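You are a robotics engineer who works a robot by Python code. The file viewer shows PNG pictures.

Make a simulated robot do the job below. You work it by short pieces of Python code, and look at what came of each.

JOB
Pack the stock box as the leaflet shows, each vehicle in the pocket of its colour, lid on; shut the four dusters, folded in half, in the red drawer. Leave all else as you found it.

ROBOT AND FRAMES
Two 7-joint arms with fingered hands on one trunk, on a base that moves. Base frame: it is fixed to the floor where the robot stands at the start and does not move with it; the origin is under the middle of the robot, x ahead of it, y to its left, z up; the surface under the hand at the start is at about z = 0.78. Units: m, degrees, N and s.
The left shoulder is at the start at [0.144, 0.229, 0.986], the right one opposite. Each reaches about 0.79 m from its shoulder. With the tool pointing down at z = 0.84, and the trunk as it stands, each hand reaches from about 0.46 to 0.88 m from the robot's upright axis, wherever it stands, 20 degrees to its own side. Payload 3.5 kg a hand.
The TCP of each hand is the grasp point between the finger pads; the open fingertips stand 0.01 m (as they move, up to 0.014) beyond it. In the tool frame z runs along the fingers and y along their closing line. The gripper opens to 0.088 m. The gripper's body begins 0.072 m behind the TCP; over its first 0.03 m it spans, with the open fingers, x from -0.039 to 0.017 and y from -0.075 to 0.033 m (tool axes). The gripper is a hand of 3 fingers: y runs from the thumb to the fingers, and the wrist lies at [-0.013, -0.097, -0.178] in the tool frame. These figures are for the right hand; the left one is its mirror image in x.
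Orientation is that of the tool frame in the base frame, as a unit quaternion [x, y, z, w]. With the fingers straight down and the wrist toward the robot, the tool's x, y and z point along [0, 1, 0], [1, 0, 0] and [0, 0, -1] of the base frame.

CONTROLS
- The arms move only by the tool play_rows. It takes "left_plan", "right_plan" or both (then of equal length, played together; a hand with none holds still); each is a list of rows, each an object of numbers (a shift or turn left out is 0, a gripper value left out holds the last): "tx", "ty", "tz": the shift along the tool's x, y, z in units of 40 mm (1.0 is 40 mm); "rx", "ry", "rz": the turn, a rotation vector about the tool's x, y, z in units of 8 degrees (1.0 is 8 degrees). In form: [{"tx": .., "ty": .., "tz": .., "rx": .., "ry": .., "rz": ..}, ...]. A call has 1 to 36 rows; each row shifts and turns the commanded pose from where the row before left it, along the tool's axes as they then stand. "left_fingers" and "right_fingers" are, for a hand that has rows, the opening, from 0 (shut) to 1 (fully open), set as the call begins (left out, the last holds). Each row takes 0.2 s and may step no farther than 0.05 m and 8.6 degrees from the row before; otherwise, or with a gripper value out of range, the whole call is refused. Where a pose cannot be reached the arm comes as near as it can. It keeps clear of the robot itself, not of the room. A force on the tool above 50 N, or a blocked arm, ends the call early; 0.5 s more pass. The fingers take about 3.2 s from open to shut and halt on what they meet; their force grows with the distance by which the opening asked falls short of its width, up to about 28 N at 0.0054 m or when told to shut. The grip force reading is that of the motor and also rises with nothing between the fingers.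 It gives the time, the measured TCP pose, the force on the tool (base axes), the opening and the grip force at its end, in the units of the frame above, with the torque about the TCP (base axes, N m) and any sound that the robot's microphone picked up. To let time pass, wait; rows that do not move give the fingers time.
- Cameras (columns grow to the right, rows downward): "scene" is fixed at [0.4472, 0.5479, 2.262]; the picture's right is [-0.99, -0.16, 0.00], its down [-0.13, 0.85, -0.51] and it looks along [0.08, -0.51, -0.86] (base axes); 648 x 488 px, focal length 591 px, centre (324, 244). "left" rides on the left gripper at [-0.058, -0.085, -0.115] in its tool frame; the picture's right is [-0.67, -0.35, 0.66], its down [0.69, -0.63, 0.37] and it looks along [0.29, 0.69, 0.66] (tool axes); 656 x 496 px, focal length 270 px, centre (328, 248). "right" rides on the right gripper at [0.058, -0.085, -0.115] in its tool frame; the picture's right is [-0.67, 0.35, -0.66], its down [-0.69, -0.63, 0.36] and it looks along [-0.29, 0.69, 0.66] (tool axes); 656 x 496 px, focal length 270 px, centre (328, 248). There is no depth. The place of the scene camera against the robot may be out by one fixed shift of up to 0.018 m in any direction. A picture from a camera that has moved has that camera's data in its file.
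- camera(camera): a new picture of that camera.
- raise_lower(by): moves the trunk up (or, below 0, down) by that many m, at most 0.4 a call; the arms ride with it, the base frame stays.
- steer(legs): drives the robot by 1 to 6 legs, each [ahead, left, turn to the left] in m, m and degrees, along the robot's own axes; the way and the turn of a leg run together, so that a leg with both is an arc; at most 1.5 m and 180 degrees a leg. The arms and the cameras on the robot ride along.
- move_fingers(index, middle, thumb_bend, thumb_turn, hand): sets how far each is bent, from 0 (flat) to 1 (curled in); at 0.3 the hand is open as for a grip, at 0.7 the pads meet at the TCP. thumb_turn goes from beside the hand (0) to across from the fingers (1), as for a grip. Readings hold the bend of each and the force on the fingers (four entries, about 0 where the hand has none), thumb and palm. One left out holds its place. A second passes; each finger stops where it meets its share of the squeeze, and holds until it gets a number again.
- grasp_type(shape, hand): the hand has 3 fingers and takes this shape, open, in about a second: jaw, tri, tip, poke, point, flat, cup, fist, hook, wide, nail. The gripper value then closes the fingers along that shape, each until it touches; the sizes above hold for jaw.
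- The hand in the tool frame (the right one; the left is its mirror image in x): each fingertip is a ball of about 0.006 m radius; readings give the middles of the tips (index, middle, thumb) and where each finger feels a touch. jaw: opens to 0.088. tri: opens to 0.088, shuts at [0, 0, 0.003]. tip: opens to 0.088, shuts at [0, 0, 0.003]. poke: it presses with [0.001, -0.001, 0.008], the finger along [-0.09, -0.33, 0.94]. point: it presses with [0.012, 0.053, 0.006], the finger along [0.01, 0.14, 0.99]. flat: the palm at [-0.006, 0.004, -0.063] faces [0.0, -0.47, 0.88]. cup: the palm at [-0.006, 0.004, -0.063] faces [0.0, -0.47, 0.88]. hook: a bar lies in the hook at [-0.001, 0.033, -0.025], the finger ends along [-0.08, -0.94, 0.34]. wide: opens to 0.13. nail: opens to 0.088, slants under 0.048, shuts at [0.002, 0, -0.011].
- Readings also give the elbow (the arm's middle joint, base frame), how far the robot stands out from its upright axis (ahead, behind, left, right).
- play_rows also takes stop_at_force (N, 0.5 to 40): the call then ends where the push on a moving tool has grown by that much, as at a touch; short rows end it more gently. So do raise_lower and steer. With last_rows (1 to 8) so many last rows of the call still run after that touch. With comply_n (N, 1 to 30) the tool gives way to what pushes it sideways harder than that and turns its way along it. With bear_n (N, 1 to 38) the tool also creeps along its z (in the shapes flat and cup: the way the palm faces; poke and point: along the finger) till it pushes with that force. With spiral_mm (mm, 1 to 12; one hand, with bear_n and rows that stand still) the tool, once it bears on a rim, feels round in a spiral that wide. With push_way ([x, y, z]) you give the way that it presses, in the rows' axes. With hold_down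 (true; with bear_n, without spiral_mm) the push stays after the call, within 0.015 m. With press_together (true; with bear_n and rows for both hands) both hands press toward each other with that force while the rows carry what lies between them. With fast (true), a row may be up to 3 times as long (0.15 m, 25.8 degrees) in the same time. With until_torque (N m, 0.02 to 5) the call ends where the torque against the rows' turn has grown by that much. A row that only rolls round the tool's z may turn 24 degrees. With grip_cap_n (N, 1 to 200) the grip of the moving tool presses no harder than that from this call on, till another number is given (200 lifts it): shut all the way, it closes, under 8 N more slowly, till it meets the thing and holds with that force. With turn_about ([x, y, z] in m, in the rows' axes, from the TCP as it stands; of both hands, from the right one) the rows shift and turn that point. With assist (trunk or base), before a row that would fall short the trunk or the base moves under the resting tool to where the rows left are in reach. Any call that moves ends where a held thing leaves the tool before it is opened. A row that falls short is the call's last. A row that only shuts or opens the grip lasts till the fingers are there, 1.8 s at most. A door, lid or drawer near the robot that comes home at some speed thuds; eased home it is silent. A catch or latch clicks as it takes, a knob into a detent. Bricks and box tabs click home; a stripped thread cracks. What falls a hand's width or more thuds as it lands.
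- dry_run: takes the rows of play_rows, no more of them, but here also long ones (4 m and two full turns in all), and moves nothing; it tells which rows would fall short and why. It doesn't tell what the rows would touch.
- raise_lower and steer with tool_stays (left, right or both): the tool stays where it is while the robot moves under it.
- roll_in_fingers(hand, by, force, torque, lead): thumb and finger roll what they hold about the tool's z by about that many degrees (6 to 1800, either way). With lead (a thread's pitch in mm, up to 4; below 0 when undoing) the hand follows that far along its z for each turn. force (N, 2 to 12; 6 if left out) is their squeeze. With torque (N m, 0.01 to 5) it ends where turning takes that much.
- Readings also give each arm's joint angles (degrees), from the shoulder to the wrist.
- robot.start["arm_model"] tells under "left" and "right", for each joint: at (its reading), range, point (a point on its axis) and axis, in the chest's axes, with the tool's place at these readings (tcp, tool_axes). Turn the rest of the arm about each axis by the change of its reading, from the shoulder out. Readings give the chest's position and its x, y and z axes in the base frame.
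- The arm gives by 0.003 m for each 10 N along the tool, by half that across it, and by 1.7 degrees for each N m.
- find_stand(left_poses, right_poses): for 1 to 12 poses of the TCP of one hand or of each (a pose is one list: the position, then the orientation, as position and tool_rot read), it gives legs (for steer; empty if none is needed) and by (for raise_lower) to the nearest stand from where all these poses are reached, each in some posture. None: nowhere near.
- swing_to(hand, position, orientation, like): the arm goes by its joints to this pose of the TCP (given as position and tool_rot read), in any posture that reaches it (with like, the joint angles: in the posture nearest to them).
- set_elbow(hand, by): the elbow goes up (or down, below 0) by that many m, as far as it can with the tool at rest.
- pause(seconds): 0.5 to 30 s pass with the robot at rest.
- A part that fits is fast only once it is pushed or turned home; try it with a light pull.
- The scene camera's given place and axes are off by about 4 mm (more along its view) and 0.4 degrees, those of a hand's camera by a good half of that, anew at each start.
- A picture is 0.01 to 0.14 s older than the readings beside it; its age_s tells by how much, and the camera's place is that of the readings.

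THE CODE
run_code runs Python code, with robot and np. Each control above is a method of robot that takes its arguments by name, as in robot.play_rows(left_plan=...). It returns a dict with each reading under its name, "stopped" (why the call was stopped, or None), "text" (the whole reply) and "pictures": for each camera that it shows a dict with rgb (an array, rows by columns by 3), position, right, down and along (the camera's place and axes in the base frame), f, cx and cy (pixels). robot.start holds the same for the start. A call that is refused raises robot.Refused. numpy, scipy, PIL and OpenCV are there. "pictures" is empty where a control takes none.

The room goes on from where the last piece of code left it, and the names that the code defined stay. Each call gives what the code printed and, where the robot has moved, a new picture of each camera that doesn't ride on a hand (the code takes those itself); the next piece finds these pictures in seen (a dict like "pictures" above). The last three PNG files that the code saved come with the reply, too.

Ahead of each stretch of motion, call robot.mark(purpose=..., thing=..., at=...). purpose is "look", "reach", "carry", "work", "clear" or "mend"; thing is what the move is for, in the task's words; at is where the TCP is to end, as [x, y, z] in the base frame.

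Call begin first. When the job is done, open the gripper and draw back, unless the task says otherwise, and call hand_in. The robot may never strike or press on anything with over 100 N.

Request:
begin()

```text
The code runs in /workdir/runs/start0.
time: 0.0
left_position: [0.5606, -0.0178, 1.1008]
left_tool_rot: [0.707, 0.707, 0.0, 0.001]
left_wrist_force: [0.0, 0.0, 0.0]
left_moment: [0.0, 0.0, 0.0]
left_finger_gap: 0.0876
left_finger_force: 0.1
left_shape: jaw
left_bend: [0.3, 0.3, 0.3, 0.97]
left_finger forces: [0.0, 0.1, 0.0, 0.0, 0.0, 0.0]
left_fingertips: [[-0.0053, 0.0487, 0.0023], [0.0093, 0.05, 0.0033], [0.0004, -0.0499, 0.0008]]
left_joint angles: [150.4, 42.3, -77.9, 78.9, 131.3, -116.2, 108.1]
left_elbow: [0.372, 0.253, 1.184]
right_position: [0.3254, -0.4192, 0.9852]
right_tool_rot: [0.708, 0.706, 0.001, -0.001]
right_wrist_force: [0.0, 0.0, 0.0]
right_moment: [0.0, 0.0, 0.0]
right_finger_gap: 0.0876
right_finger_force: 0.0
right_shape: jaw
right_bend: [0.3, 0.3, 0.3, 0.97]
right_finger forces: [0.0, 0.1, 0.1, 0.0, 0.0, 0.0]
right_fingertips: [[0.0052, 0.0492, 0.0016], [-0.0088, 0.0494, 0.0032], [-0.0002, -0.05, 0.0018]]
right_joint angles: [-51.1, 72.8, 113.1, 130.7, 142.6, -102.1, 54.4]
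right_elbow: [-0.004, -0.515, 1.013]
trunk travel left (down, up): [-0.068, 0.386]
robot x, y, heading: [-0.0039, -0.002, 0.2]
stands out: [0.62, 0.24, 0.31, 0.59]
chest position: [0.0883, -0.0015, 0.9705]
chest axes: [[0.9236, 0.0006, -0.3834], [0.0, 1.0, 0.0016], [0.3834, -0.0015, 0.9236]]
at 0 s; pictures: scene
```

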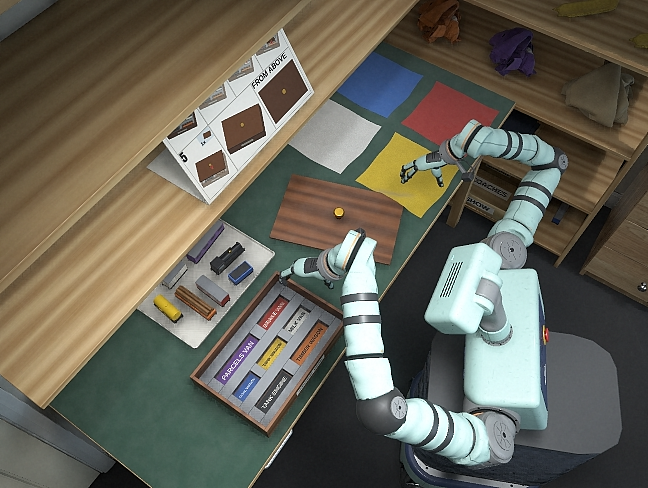

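```python
from PIL import Image
import cv2, os
print(robot.start.keys())
def save(p,name,scale=1,crop=None):
    im=Image.fromarray(np.asarray(p['rgb']).astype(np.uint8))
    if crop: im=im.crop(crop)
    if scale!=1: im=im.resize((int(im.width*scale),int(im.height*scale)),Image.LANCZOS)
    im.save(name)
P={}
for c in ['scene','left','right']:
    r=robot.camera(camera=c)
    P[c]=r['pictures'][c]
    print(c,{k:v for k,v in P[c].items() if k!='rgb'})
save(P['scene'],'scene.png',2.5)
save(P['left'],'left.png',2)
save(P['right'],'right.png',2)
print(robot.start['arm_model'])
print(r['text'])
```

```text
dict_keys(['stopped', 'text', 'time', 'left_position', 'left_tool_rot', 'left_wrist_force', 'left_moment', 'left_finger_gap', 'left_finger_force', 'left_shape', 'left_bend', 'left_finger forces', 'left_fingertips', 'left_joint angles', 'left_elbow', 'right_position', 'right_tool_rot', 'right_wrist_force', 'right_moment', 'right_finger_gap', 'right_finger_force', 'right_shape', 'right_bend', 'right_finger forces', 'right_fingertips', 'right_joint angles', 'right_elbow', 'trunk travel left (down, up)', 'robot x, y, heading', 'stands out', 'chest position', 'chest axes', 'pictures', 'arm_model'])
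scene {'position': array([0.4472, 0.5479, 2.262 ]), 'right': array([-0.9876, -0.157 ,  0.    ]), 'down': array([-0.1349,  0.8484, -0.5119]), 'along': array([ 0.0804, -0.5056, -0.859 ]), 'f': 591.1, 'cx': 324.0, 'cy': 244.0, 'age_s': 0.124}
left {'position': array([ 0.4748, -0.0752,  1.2151]), 'right': array([-0.3467, -0.6702, -0.6563]), 'down': array([-0.6292,  0.685 , -0.3672]), 'along': array([ 0.6957,  0.2856, -0.6592]), 'f': 269.8, 'cx': 328.0, 'cy': 248.0, 'age_s': 0.045}
right {'position': array([ 0.2402, -0.3612,  1.1004]), 'right': array([ 0.3474, -0.6721,  0.6539]), 'down': array([-0.6305, -0.6837, -0.3677]), 'along': array([ 0.6941, -0.2845, -0.6612]), 'f': 269.8, 'cx': 328.0, 'cy': 248.0, 'age_s': 0.049}
{'left': {'at': [150.44, 42.31, -77.91, 78.93, 131.31, -116.15, 108.08], 'range': [[-66.0, 170.0], [-23.0, 147.0], [-147.0, 147.0], [2.0, 144.0], [-164.0, 164.0], [-164.0, 164.0], [-172.0, 172.0]], 'point': [[0.0362, 0.1745, -0.0001], [0.046, 0.2309, 0.0354], [0.086, 0.2466, 0.1149], [0.1802, 0.2549, 0.3055], [0.2023, 0.1801, 0.3613], [0.223, -0.0009, 0.4291], [0.2705, -0.0011, 0.4015]], 'axis': [[0.0005, -0.9558, -0.2941], [-0.8716, -0.1446, 0.4683], [-0.4436, -0.1738, -0.8792], [0.896, -0.0626, -0.4397], [-0.1062, 0.9311, -0.3489], [-0.8458, 0.2678, -0.4614], [-0.8645, 0.0034, 0.5026]], 'slides': [False, False, False, False, False, False, False], 'tcp': [0.3812, -0.0144, 0.3029], 'tool_axes': [[0.0014, 1.0, -0.0044], [0.9217, 0.0004, 0.3879], [0.3879, -0.0046, -0.9217]]}, 'right': {'at': [-51.12, 72.83, 113.14, 130.73, 142.56, -102.06, 54.39], 'range': [[-66.0, 170.0], [-23.0, 147.0], [-147.0, 147.0], [2.0, 144.0], [-164.0, 164.0], [-164.0, 164.0], [-172.0, 172.0]], 'point': [[0.036, -0.1715, 0.0004], [0.0205, -0.2367, 0.0075], [-0.0192, -0.3174, -0.001], [-0.1021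, -0.5133, 0.005], [-0.0554, -0.5027, 0.0882], [0.0506, -0.4283, 0.2332], [0.098, -0.4284, 0.2054]], 'axis': [[-0.0017, -0.9549, 0.2969], [-0.6303, 0.2315, 0.741], [-0.4395, -0.8932, -0.0948], [-0.8311, 0.3644, 0.4202], [0.545, 0.3831, 0.7458], [0.7858, -0.5057, 0.3562], [0.8635, -0.0027, -0.5044]], 'slides': [False, False, False, False, False, False, False], 'tcp': [0.2086, -0.4161, 0.1065], 'tool_axes': [[0.0024, 1.0, -0.0013], [0.9225, -0.0017, 0.3861], [0.3861, -0.0021, -0.9225]]}}
taken
at 0 s; pictures: scene.png, left.png, right.png
```

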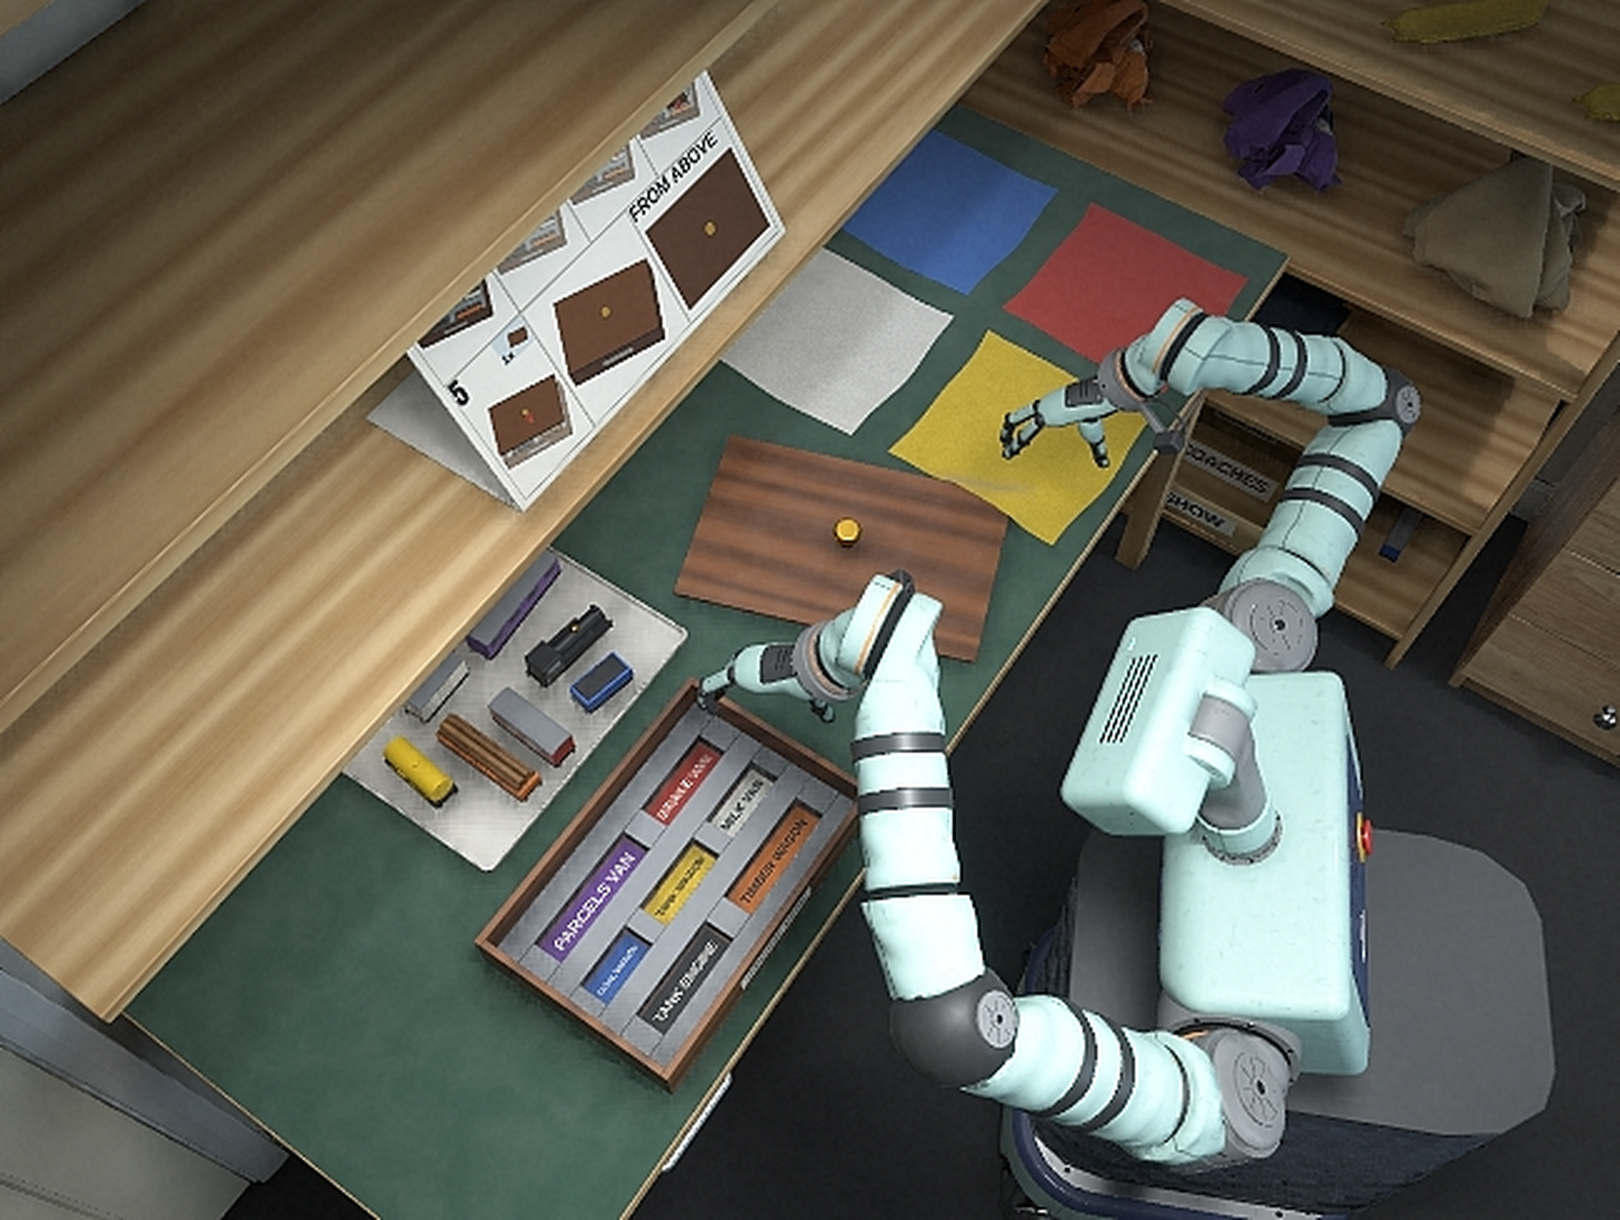

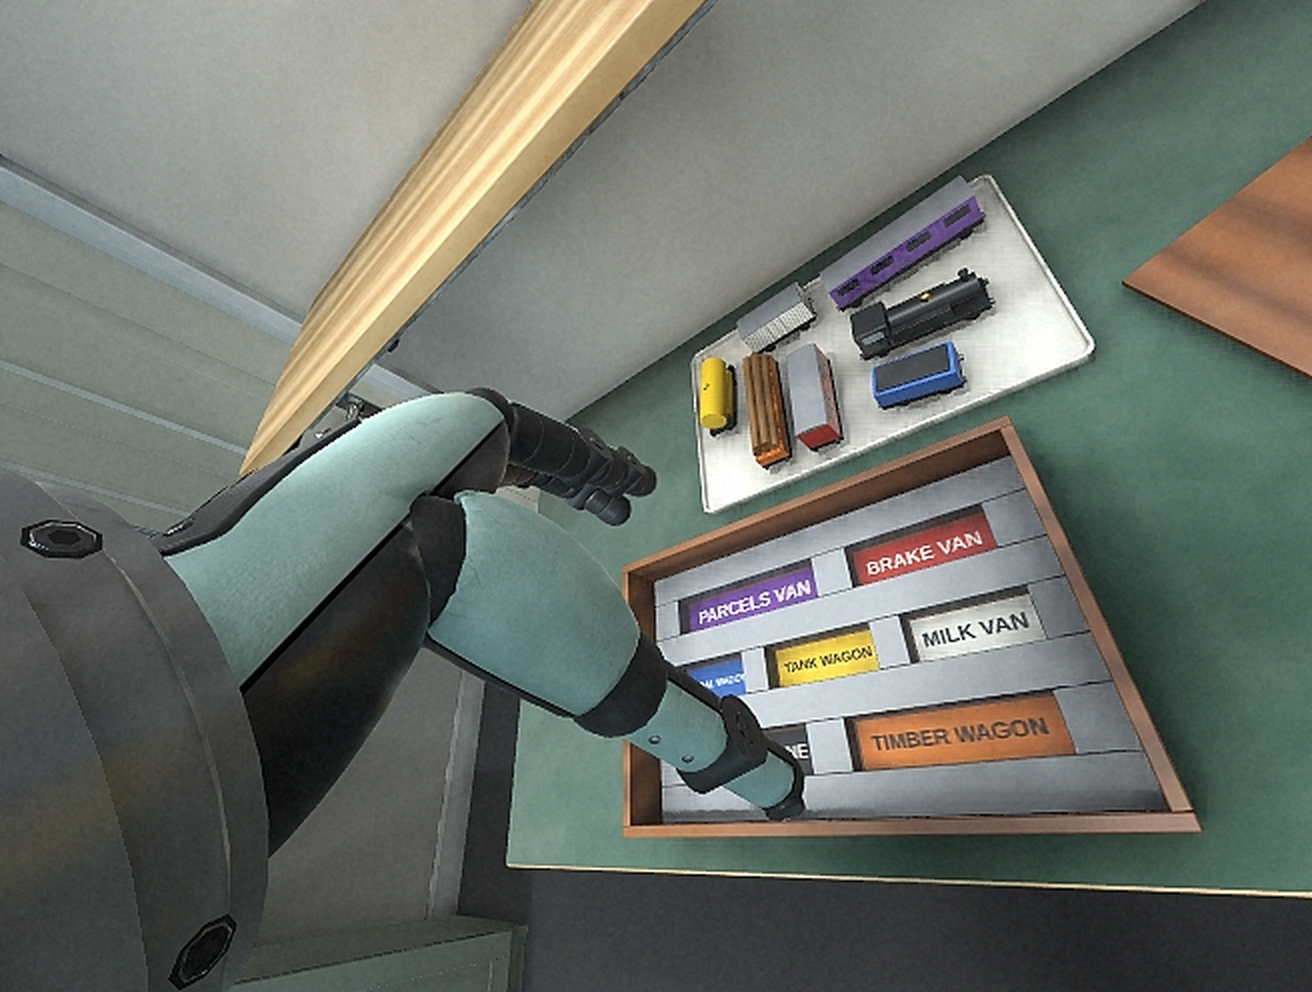

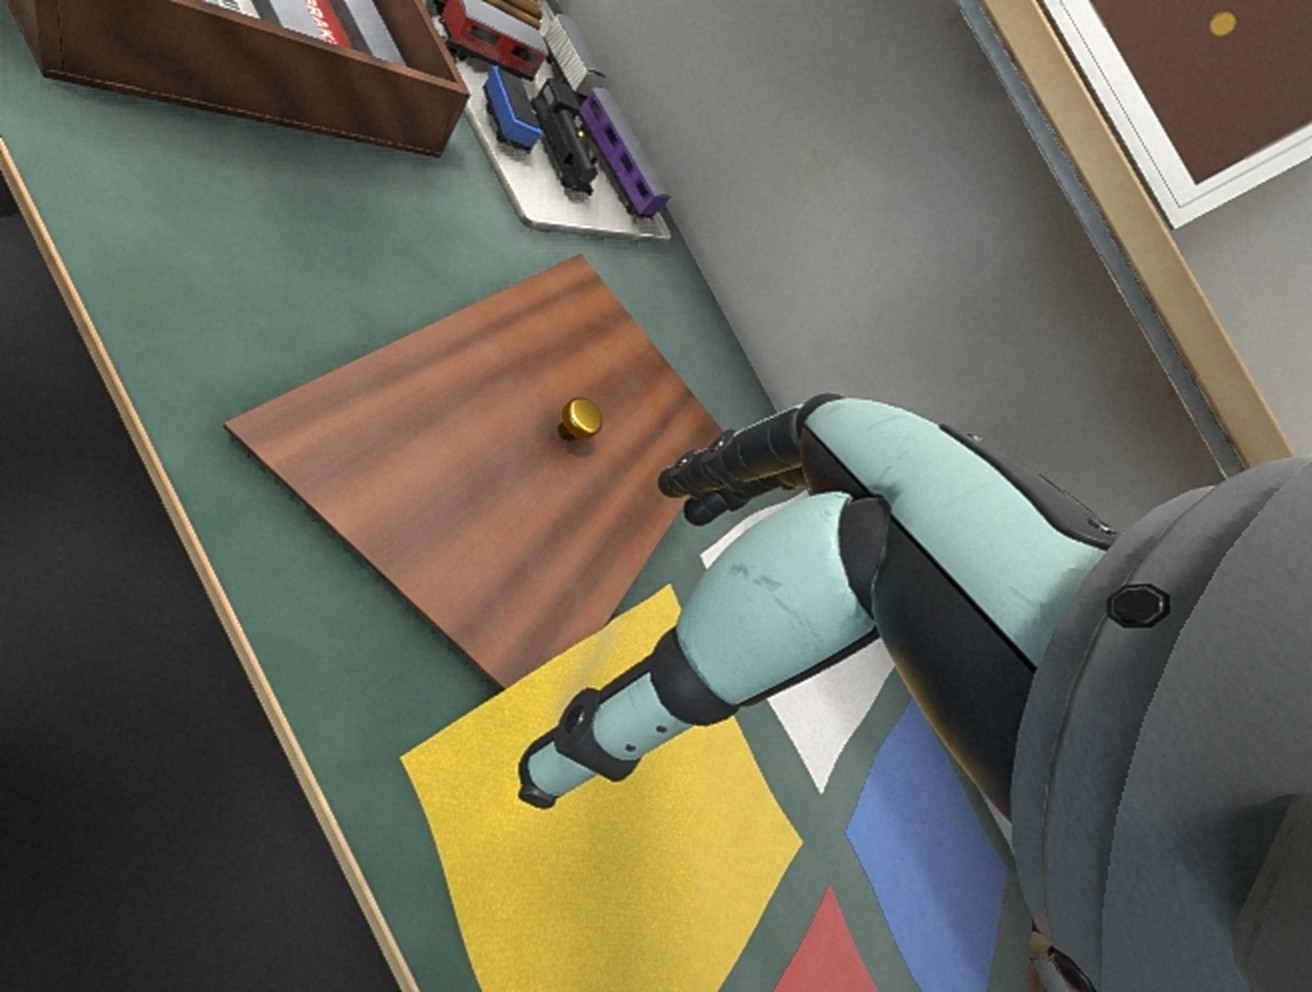

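```python
from scipy.spatial.transform import Rotation as Rot
from PIL import ImageDraw
def ray(p,u,v):
    d=np.array(p['along'])+np.array(p['right'])*(u-p['cx'])/p['f']+np.array(p['down'])*(v-p['cy'])/p['f']
    return np.array(p['position']),d/np.linalg.norm(d)
def onz(p,u,v,z):
    o,d=ray(p,u,v); return o+d*(z-o[2])/d[2]
def proj(p,X):
    X=np.asarray(X,float)-np.array(p['position'])
    zc=X@np.array(p['along'])
    return np.stack([p['cx']+p['f']*(X@np.array(p['right']))/zc,p['cy']+p['f']*(X@np.array(p['down']))/zc],-1)
def tri(obs):
    A=np.zeros((3,3));b=np.zeros(3)
    for p,u,v in obs:
        o,d=ray(p,u,v);M=np.eye(3)-np.outer(d,d);A+=M;b+=M@o
    X=np.linalg.solve(A,b)
    return X,[np.round(proj(p,X)-[u,v],1).tolist() for p,u,v in obs]
def ortho(p,z,xr,yr,res=0.001,name=None,grid=0.05):
    # picture up = +x, picture left = +y
    xs=np.arange(xr[1],xr[0],-res);ys=np.arange(yr[1],yr[0],-res)
    XX,YY=np.meshgrid(xs,ys,indexing='ij')
    X=np.stack([XX,YY,np.full_like(XX,z)],-1)
    uv=proj(p,X).astype(np.float32)
    zc=(X-np.array(p['position']))@np.array(p['along'])
    uv[zc<=0]=-100
    im=cv2.remap(np.asarray(p['rgb']).astype(np.uint8),uv[...,0]-0.5,uv[...,1]-0.5,cv2.INTER_CUBIC)
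    I=Image.fromarray(im);D=ImageDraw.Draw(I,'RGBA')
    if grid:
        for x in np.arange(np.ceil(xr[0]/grid)*grid,xr[1],grid):
            r=(xr[1]-x)/res;D.line([(0,r),(I.width,r)],fill=(255,255,255,60));D.text((2,r),'%.2f'%x,fill=(255,255,0,255))
        for y in np.arange(np.ceil(yr[0]/grid)*grid,yr[1],grid):
            c=(yr[1]-y)/res;D.line([(c,0),(c,I.height)],fill=(255,255,255,60));D.text((c+2,2),'%.2f'%y,fill=(255,255,0,255))
    if name:I.save(name)
    return I
P0=dict(P)
ortho(P0['scene'],0.78,(-0.2,1.3),(-1.2,0.7),0.0012,'o_scene.png',0.1)
save(P0['scene'],'leaf.png',7,(140,15,325,215))
```

```text
at 0 s; pictures: o_scene.png, leaf.png
```

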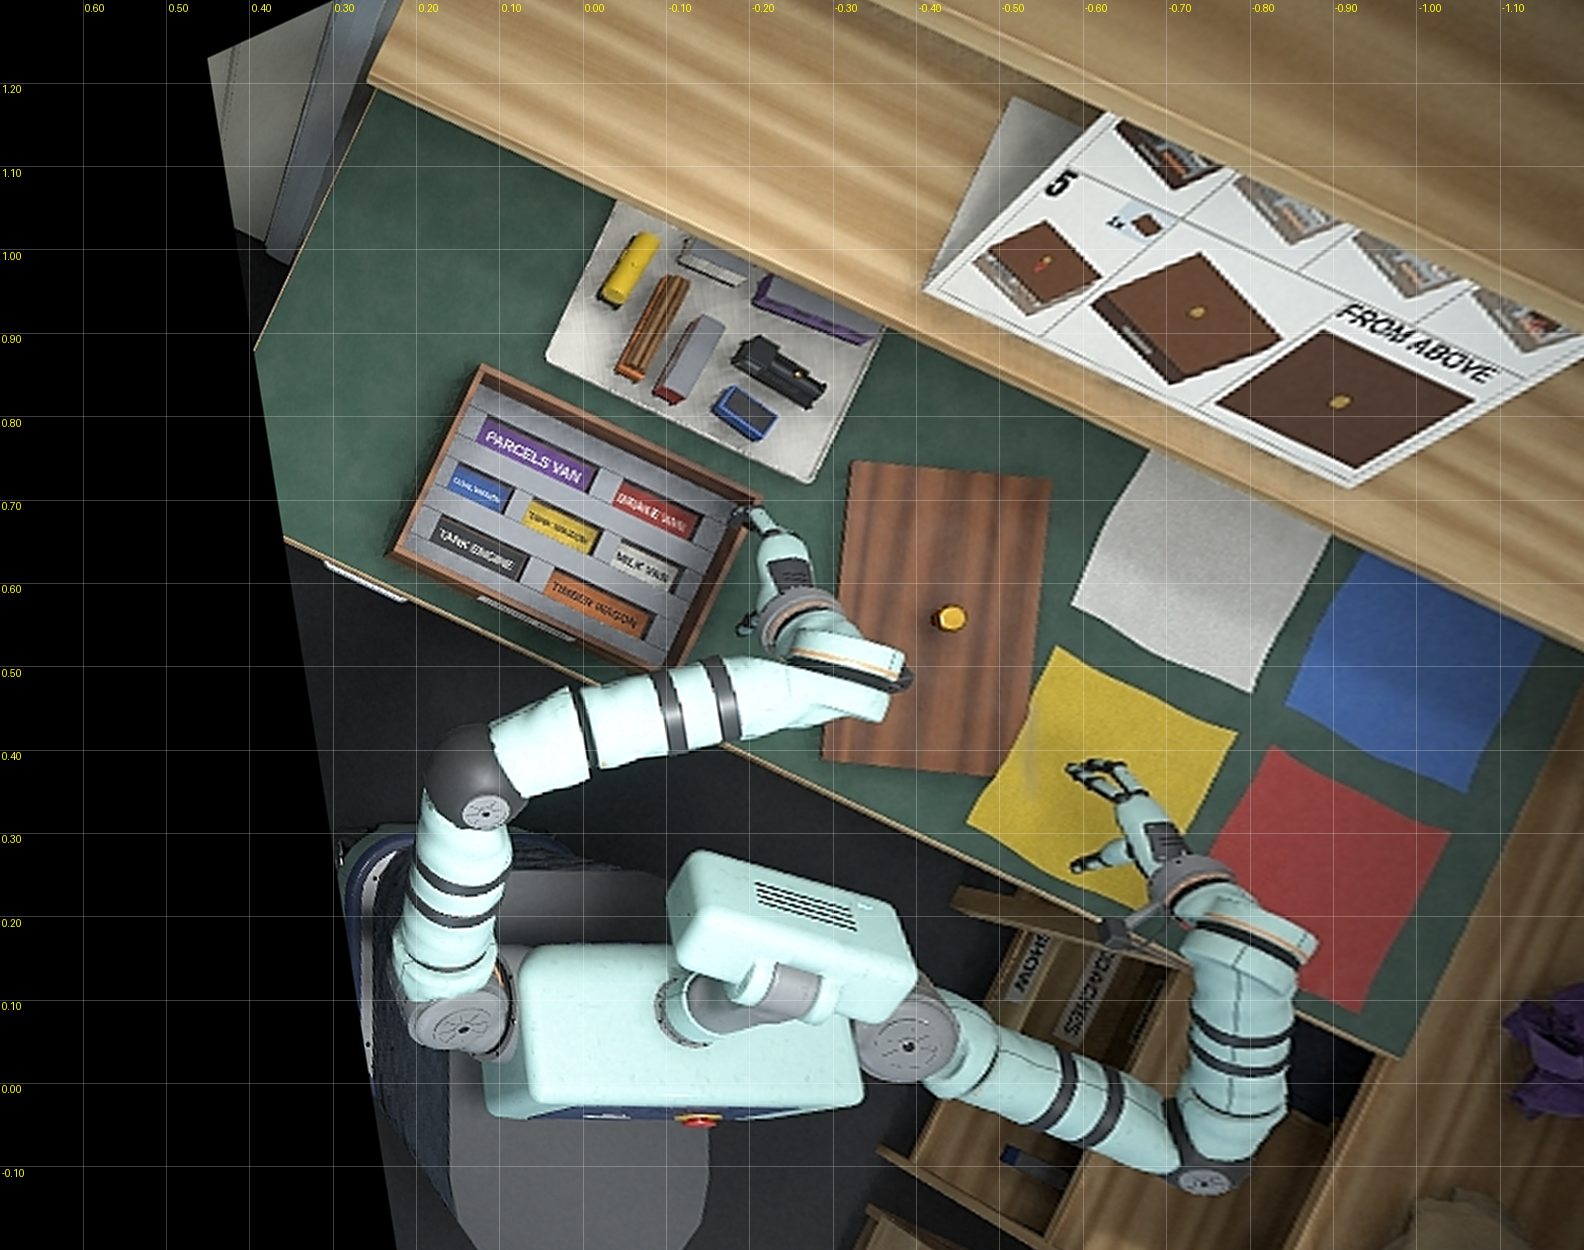

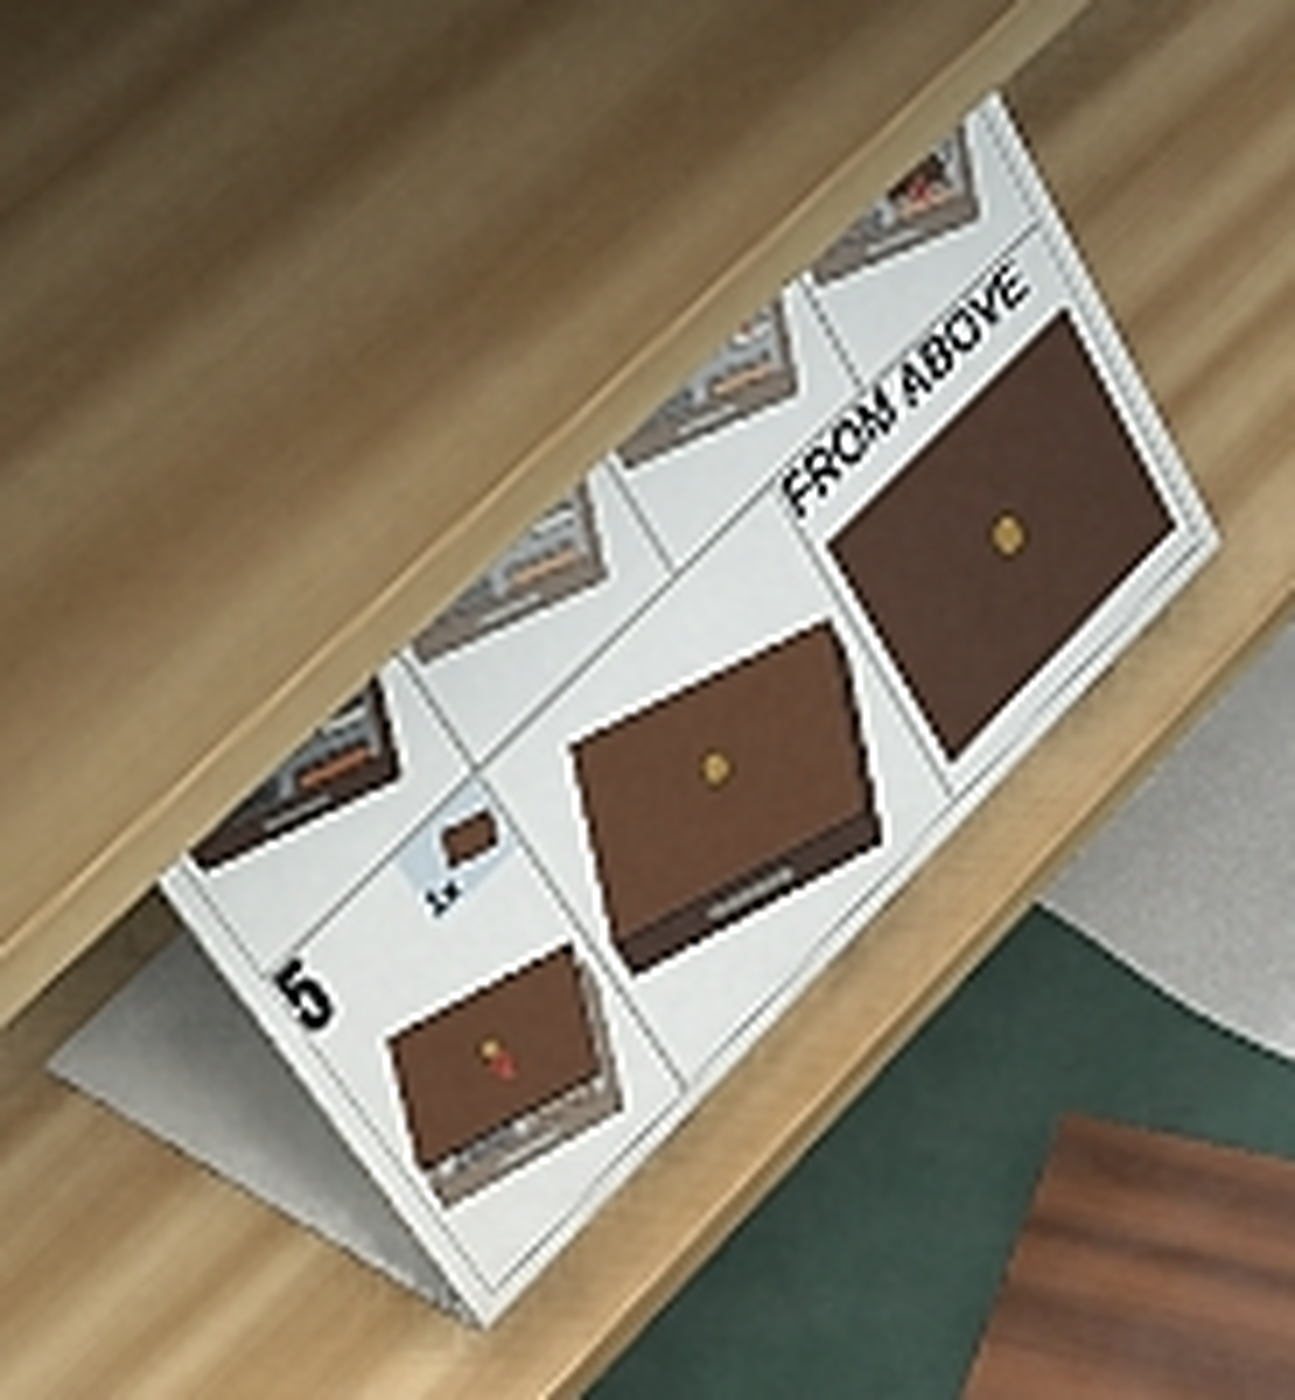

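```python
S,L,R=P0['scene'],P0['left'],P0['right']
th=np.radians(-25)
U=np.array([np.cos(th),np.sin(th),0]);V=np.array([-np.sin(th),np.cos(th),0]);Z=np.array([0,0,1.])
def B(X): X=np.asarray(X);return np.array([X@U,X@V,X[2]])
def W(u,v,z): return u*U+v*V+z*Z
np.set_printoptions(precision=4,suppress=True,linewidth=160)
def T(name,s=None,l=None,r=None):
    obs=[]
    if s:obs.append((S,s[0]/2.5,s[1]/2.5))
    if l:obs.append((L,l[0]/2,l[1]/2))
    if r:obs.append((R,r[0]/2,r[1]/2))
    X,e=tri(obs);print(name,X,'bench',B(X),e)
T('lid corner',(675,592),(1123,283),(582,255))
T('lid corner LR',None,(1123,283),(582,255))
T('lid near',(976,660),None,(224,426))
T('knob',(848,529),None,(584,415))
T('box BR',(697,678),(1007,416),(469,96))
T('box BR LR',None,(1007,416),(469,96))
T('box BL',(474,941),(623,568))
T('box FL',(671,1087),(624,837))
T('shelf corner bottom',(112,1022),(243,474))
T('leaflet BR',(786,231),None,(1176,228))
T('yellow c1',(889,451),None,(670,585))
T('yellow c2',(1053,544),None,(401,758))
T('yellow c3',(989,330),None,(802,842))
T('white c',(953,315),None,(822,793))
T('red c',(1004,306),None,(830,885))
T('tray',(689,634),(1095,352),(526,224))
T('tray2',(487,870),(707,513))
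for u,v in [(124,1018),(380,1219),(625,1219),(1288,256),(960,105),(1000,680)]:
    print(B(onz(S,u/2.5,v/2.5,0.78)))
for u,v in [(507,865),(1311,892),(565,418),(1200,3)]:
    print('L',B(onz(L,u/2,v/2,0.78)))
```

```text
lid corner [ 0.737  -0.3055  0.7885] bench [0.7971 0.0346 0.7885] [[1.7, 4.2], [-0.7, -6.1], [2.3, 1.2]]
lid corner LR [ 0.7305 -0.3     0.7885] bench [0.7888 0.0369 0.7885] [[0.1, -1.6], [-1.1, 0.0]]
lid near [ 0.3812 -0.2734  0.7973] bench [ 0.461  -0.0867  0.7973] [[2.4, 1.9], [10.5, -2.0]]
knob [ 0.5511 -0.4068  0.8191] bench [ 0.6714 -0.1358  0.8191] [[0.9, 3.2], [6.5, 0.5]]
box BR [ 0.6818 -0.172   0.8433] bench [0.6907 0.1323 0.8433] [[1.4, 3.7], [1.5, -4.8], [3.0, 0.0]]
box BR LR [ 0.6808 -0.1677  0.8393] bench [0.6879 0.1358 0.8393] [[0.0, -0.7], [-0.6, -0.1]]
box BL [0.8353 0.1499 0.8491] bench [0.6937 0.4888 0.8491] [[3.3, 3.8], [-0.8, -6.0]]
box FL [0.6192 0.2503 0.8487] bench [0.4554 0.4885 0.8487] [[2.8, 1.2], [-1.2, -5.1]]
shelf corner bottom [1.0109 0.3354 1.1417] bench [0.7745 0.7312 1.1417] [[1.8, 3.3], [-0.3, -3.6]]
leaflet BR [ 0.6488 -0.5462  1.1501] bench [ 0.8189 -0.2208  1.1501] [[-1.0, 1.8], [5.7, 1.2]]
yellow c1 [ 0.5236 -0.5628  0.7734] bench [ 0.7124 -0.2888  0.7734] [[0.1, 2.6], [4.6, 1.1]]
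yellow c2 [ 0.3073 -0.4464  0.7926] bench [ 0.4672 -0.2747  0.7926] [[2.0, 2.0], [8.8, -4.0]]
yellow c3 [ 0.4224 -0.7992  0.7575] bench [ 0.7206 -0.5458  0.7575] [[-0.9, 1.2], [2.4, 2.4]]
white c [ 0.4727 -0.8138  0.7612] bench [ 0.7724 -0.5377  0.7612] [[-0.9, 1.4], [2.6, 2.3]]
red c [ 0.4072 -0.8445  0.7579] bench [ 0.7259 -0.5933  0.7579] [[-1.0, 1.2], [2.3, 2.9]]
tray [ 0.7097 -0.2549  0.7847] bench [0.7509 0.0689 0.7847] [[2.0, 4.3], [-0.4, -4.9], [3.6, 0.9]]
tray2 [0.8586 0.0591 0.7931] bench [0.7532 0.4164 0.7931] [[2.9, 4.0], [-0.6, -6.0]]
[0.9715 0.7331 0.78  ]
[0.6302 0.7299 0.78  ]
[0.4399 0.6013 0.78  ]
[ 0.4428 -0.8758  0.78  ]
[ 0.9683 -0.8837  0.78  ]
[ 0.4375 -0.0904  0.78  ]
L [0.4206 0.7315 0.78  ]
L [0.4221 0.1068 0.78  ]
L [1.0236 0.6846 0.78  ]
L [ 1.0203 -0.1022  0.78  ]
at 0 s; pictures: none, as the robot has not moved
```

```python
def cam(c,n=4):
    ps=[robot.camera(camera=c)['pictures'][c] for _ in range(n)]
    p=dict(ps[-1]);p['rgb']=np.mean([np.asarray(q['rgb'],float) for q in ps],0).round().astype(np.uint8)
    return p
def zoom(p,box,sc,name=None,step=10,marks=None,gamma=1.0):
    a=np.asarray(p['rgb']).astype(np.float32)
    if gamma!=1: a=255*(a/255)**gamma
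    im=Image.fromarray(a.astype(np.uint8)).crop(box)
    im=im.resize((int(im.width*sc),int(im.height*sc)),Image.BICUBIC)
    D=ImageDraw.Draw(im,'RGBA')
    if step:
        for x in range(-(-box[0]//step)*step,box[2],step):
            D.line([((x-box[0])*sc,0),((x-box[0])*sc,8)],fill=(255,255,0,255));D.text(((x-box[0])*sc+2,8),str(x),fill=(255,255,0,255))
        for y in range(-(-box[1]//step)*step,box[3],step):
            D.line([(0,(y-box[1])*sc),(8,(y-box[1])*sc)],fill=(255,255,0,255));D.text((10,(y-box[1])*sc-5),str(y),fill=(255,255,0,255))
    if marks is not None:
        for m in marks:
            x,y=(m[0]-box[0])*sc,(m[1]-box[1])*sc
            D.line([(x-5,y),(x+5,y)],fill=(255,0,255,255));D.line([(x,y-5),(x,y+5)],fill=(255,0,255,255))
    if name: im.save(name)
    return im
S=cam('scene',8);L=cam('left',8);R=cam('right',8)
P0=dict(scene=S,left=L,right=R)
zoom(S,(120,200,360,450),6,'a.png')
zoom(L,(300,70,620,430),4,'b.png')
zoom(R,(0,0,380,260),4,'c.png')
```

```text
at 0 s; pictures: a.png, b.png, c.png
```

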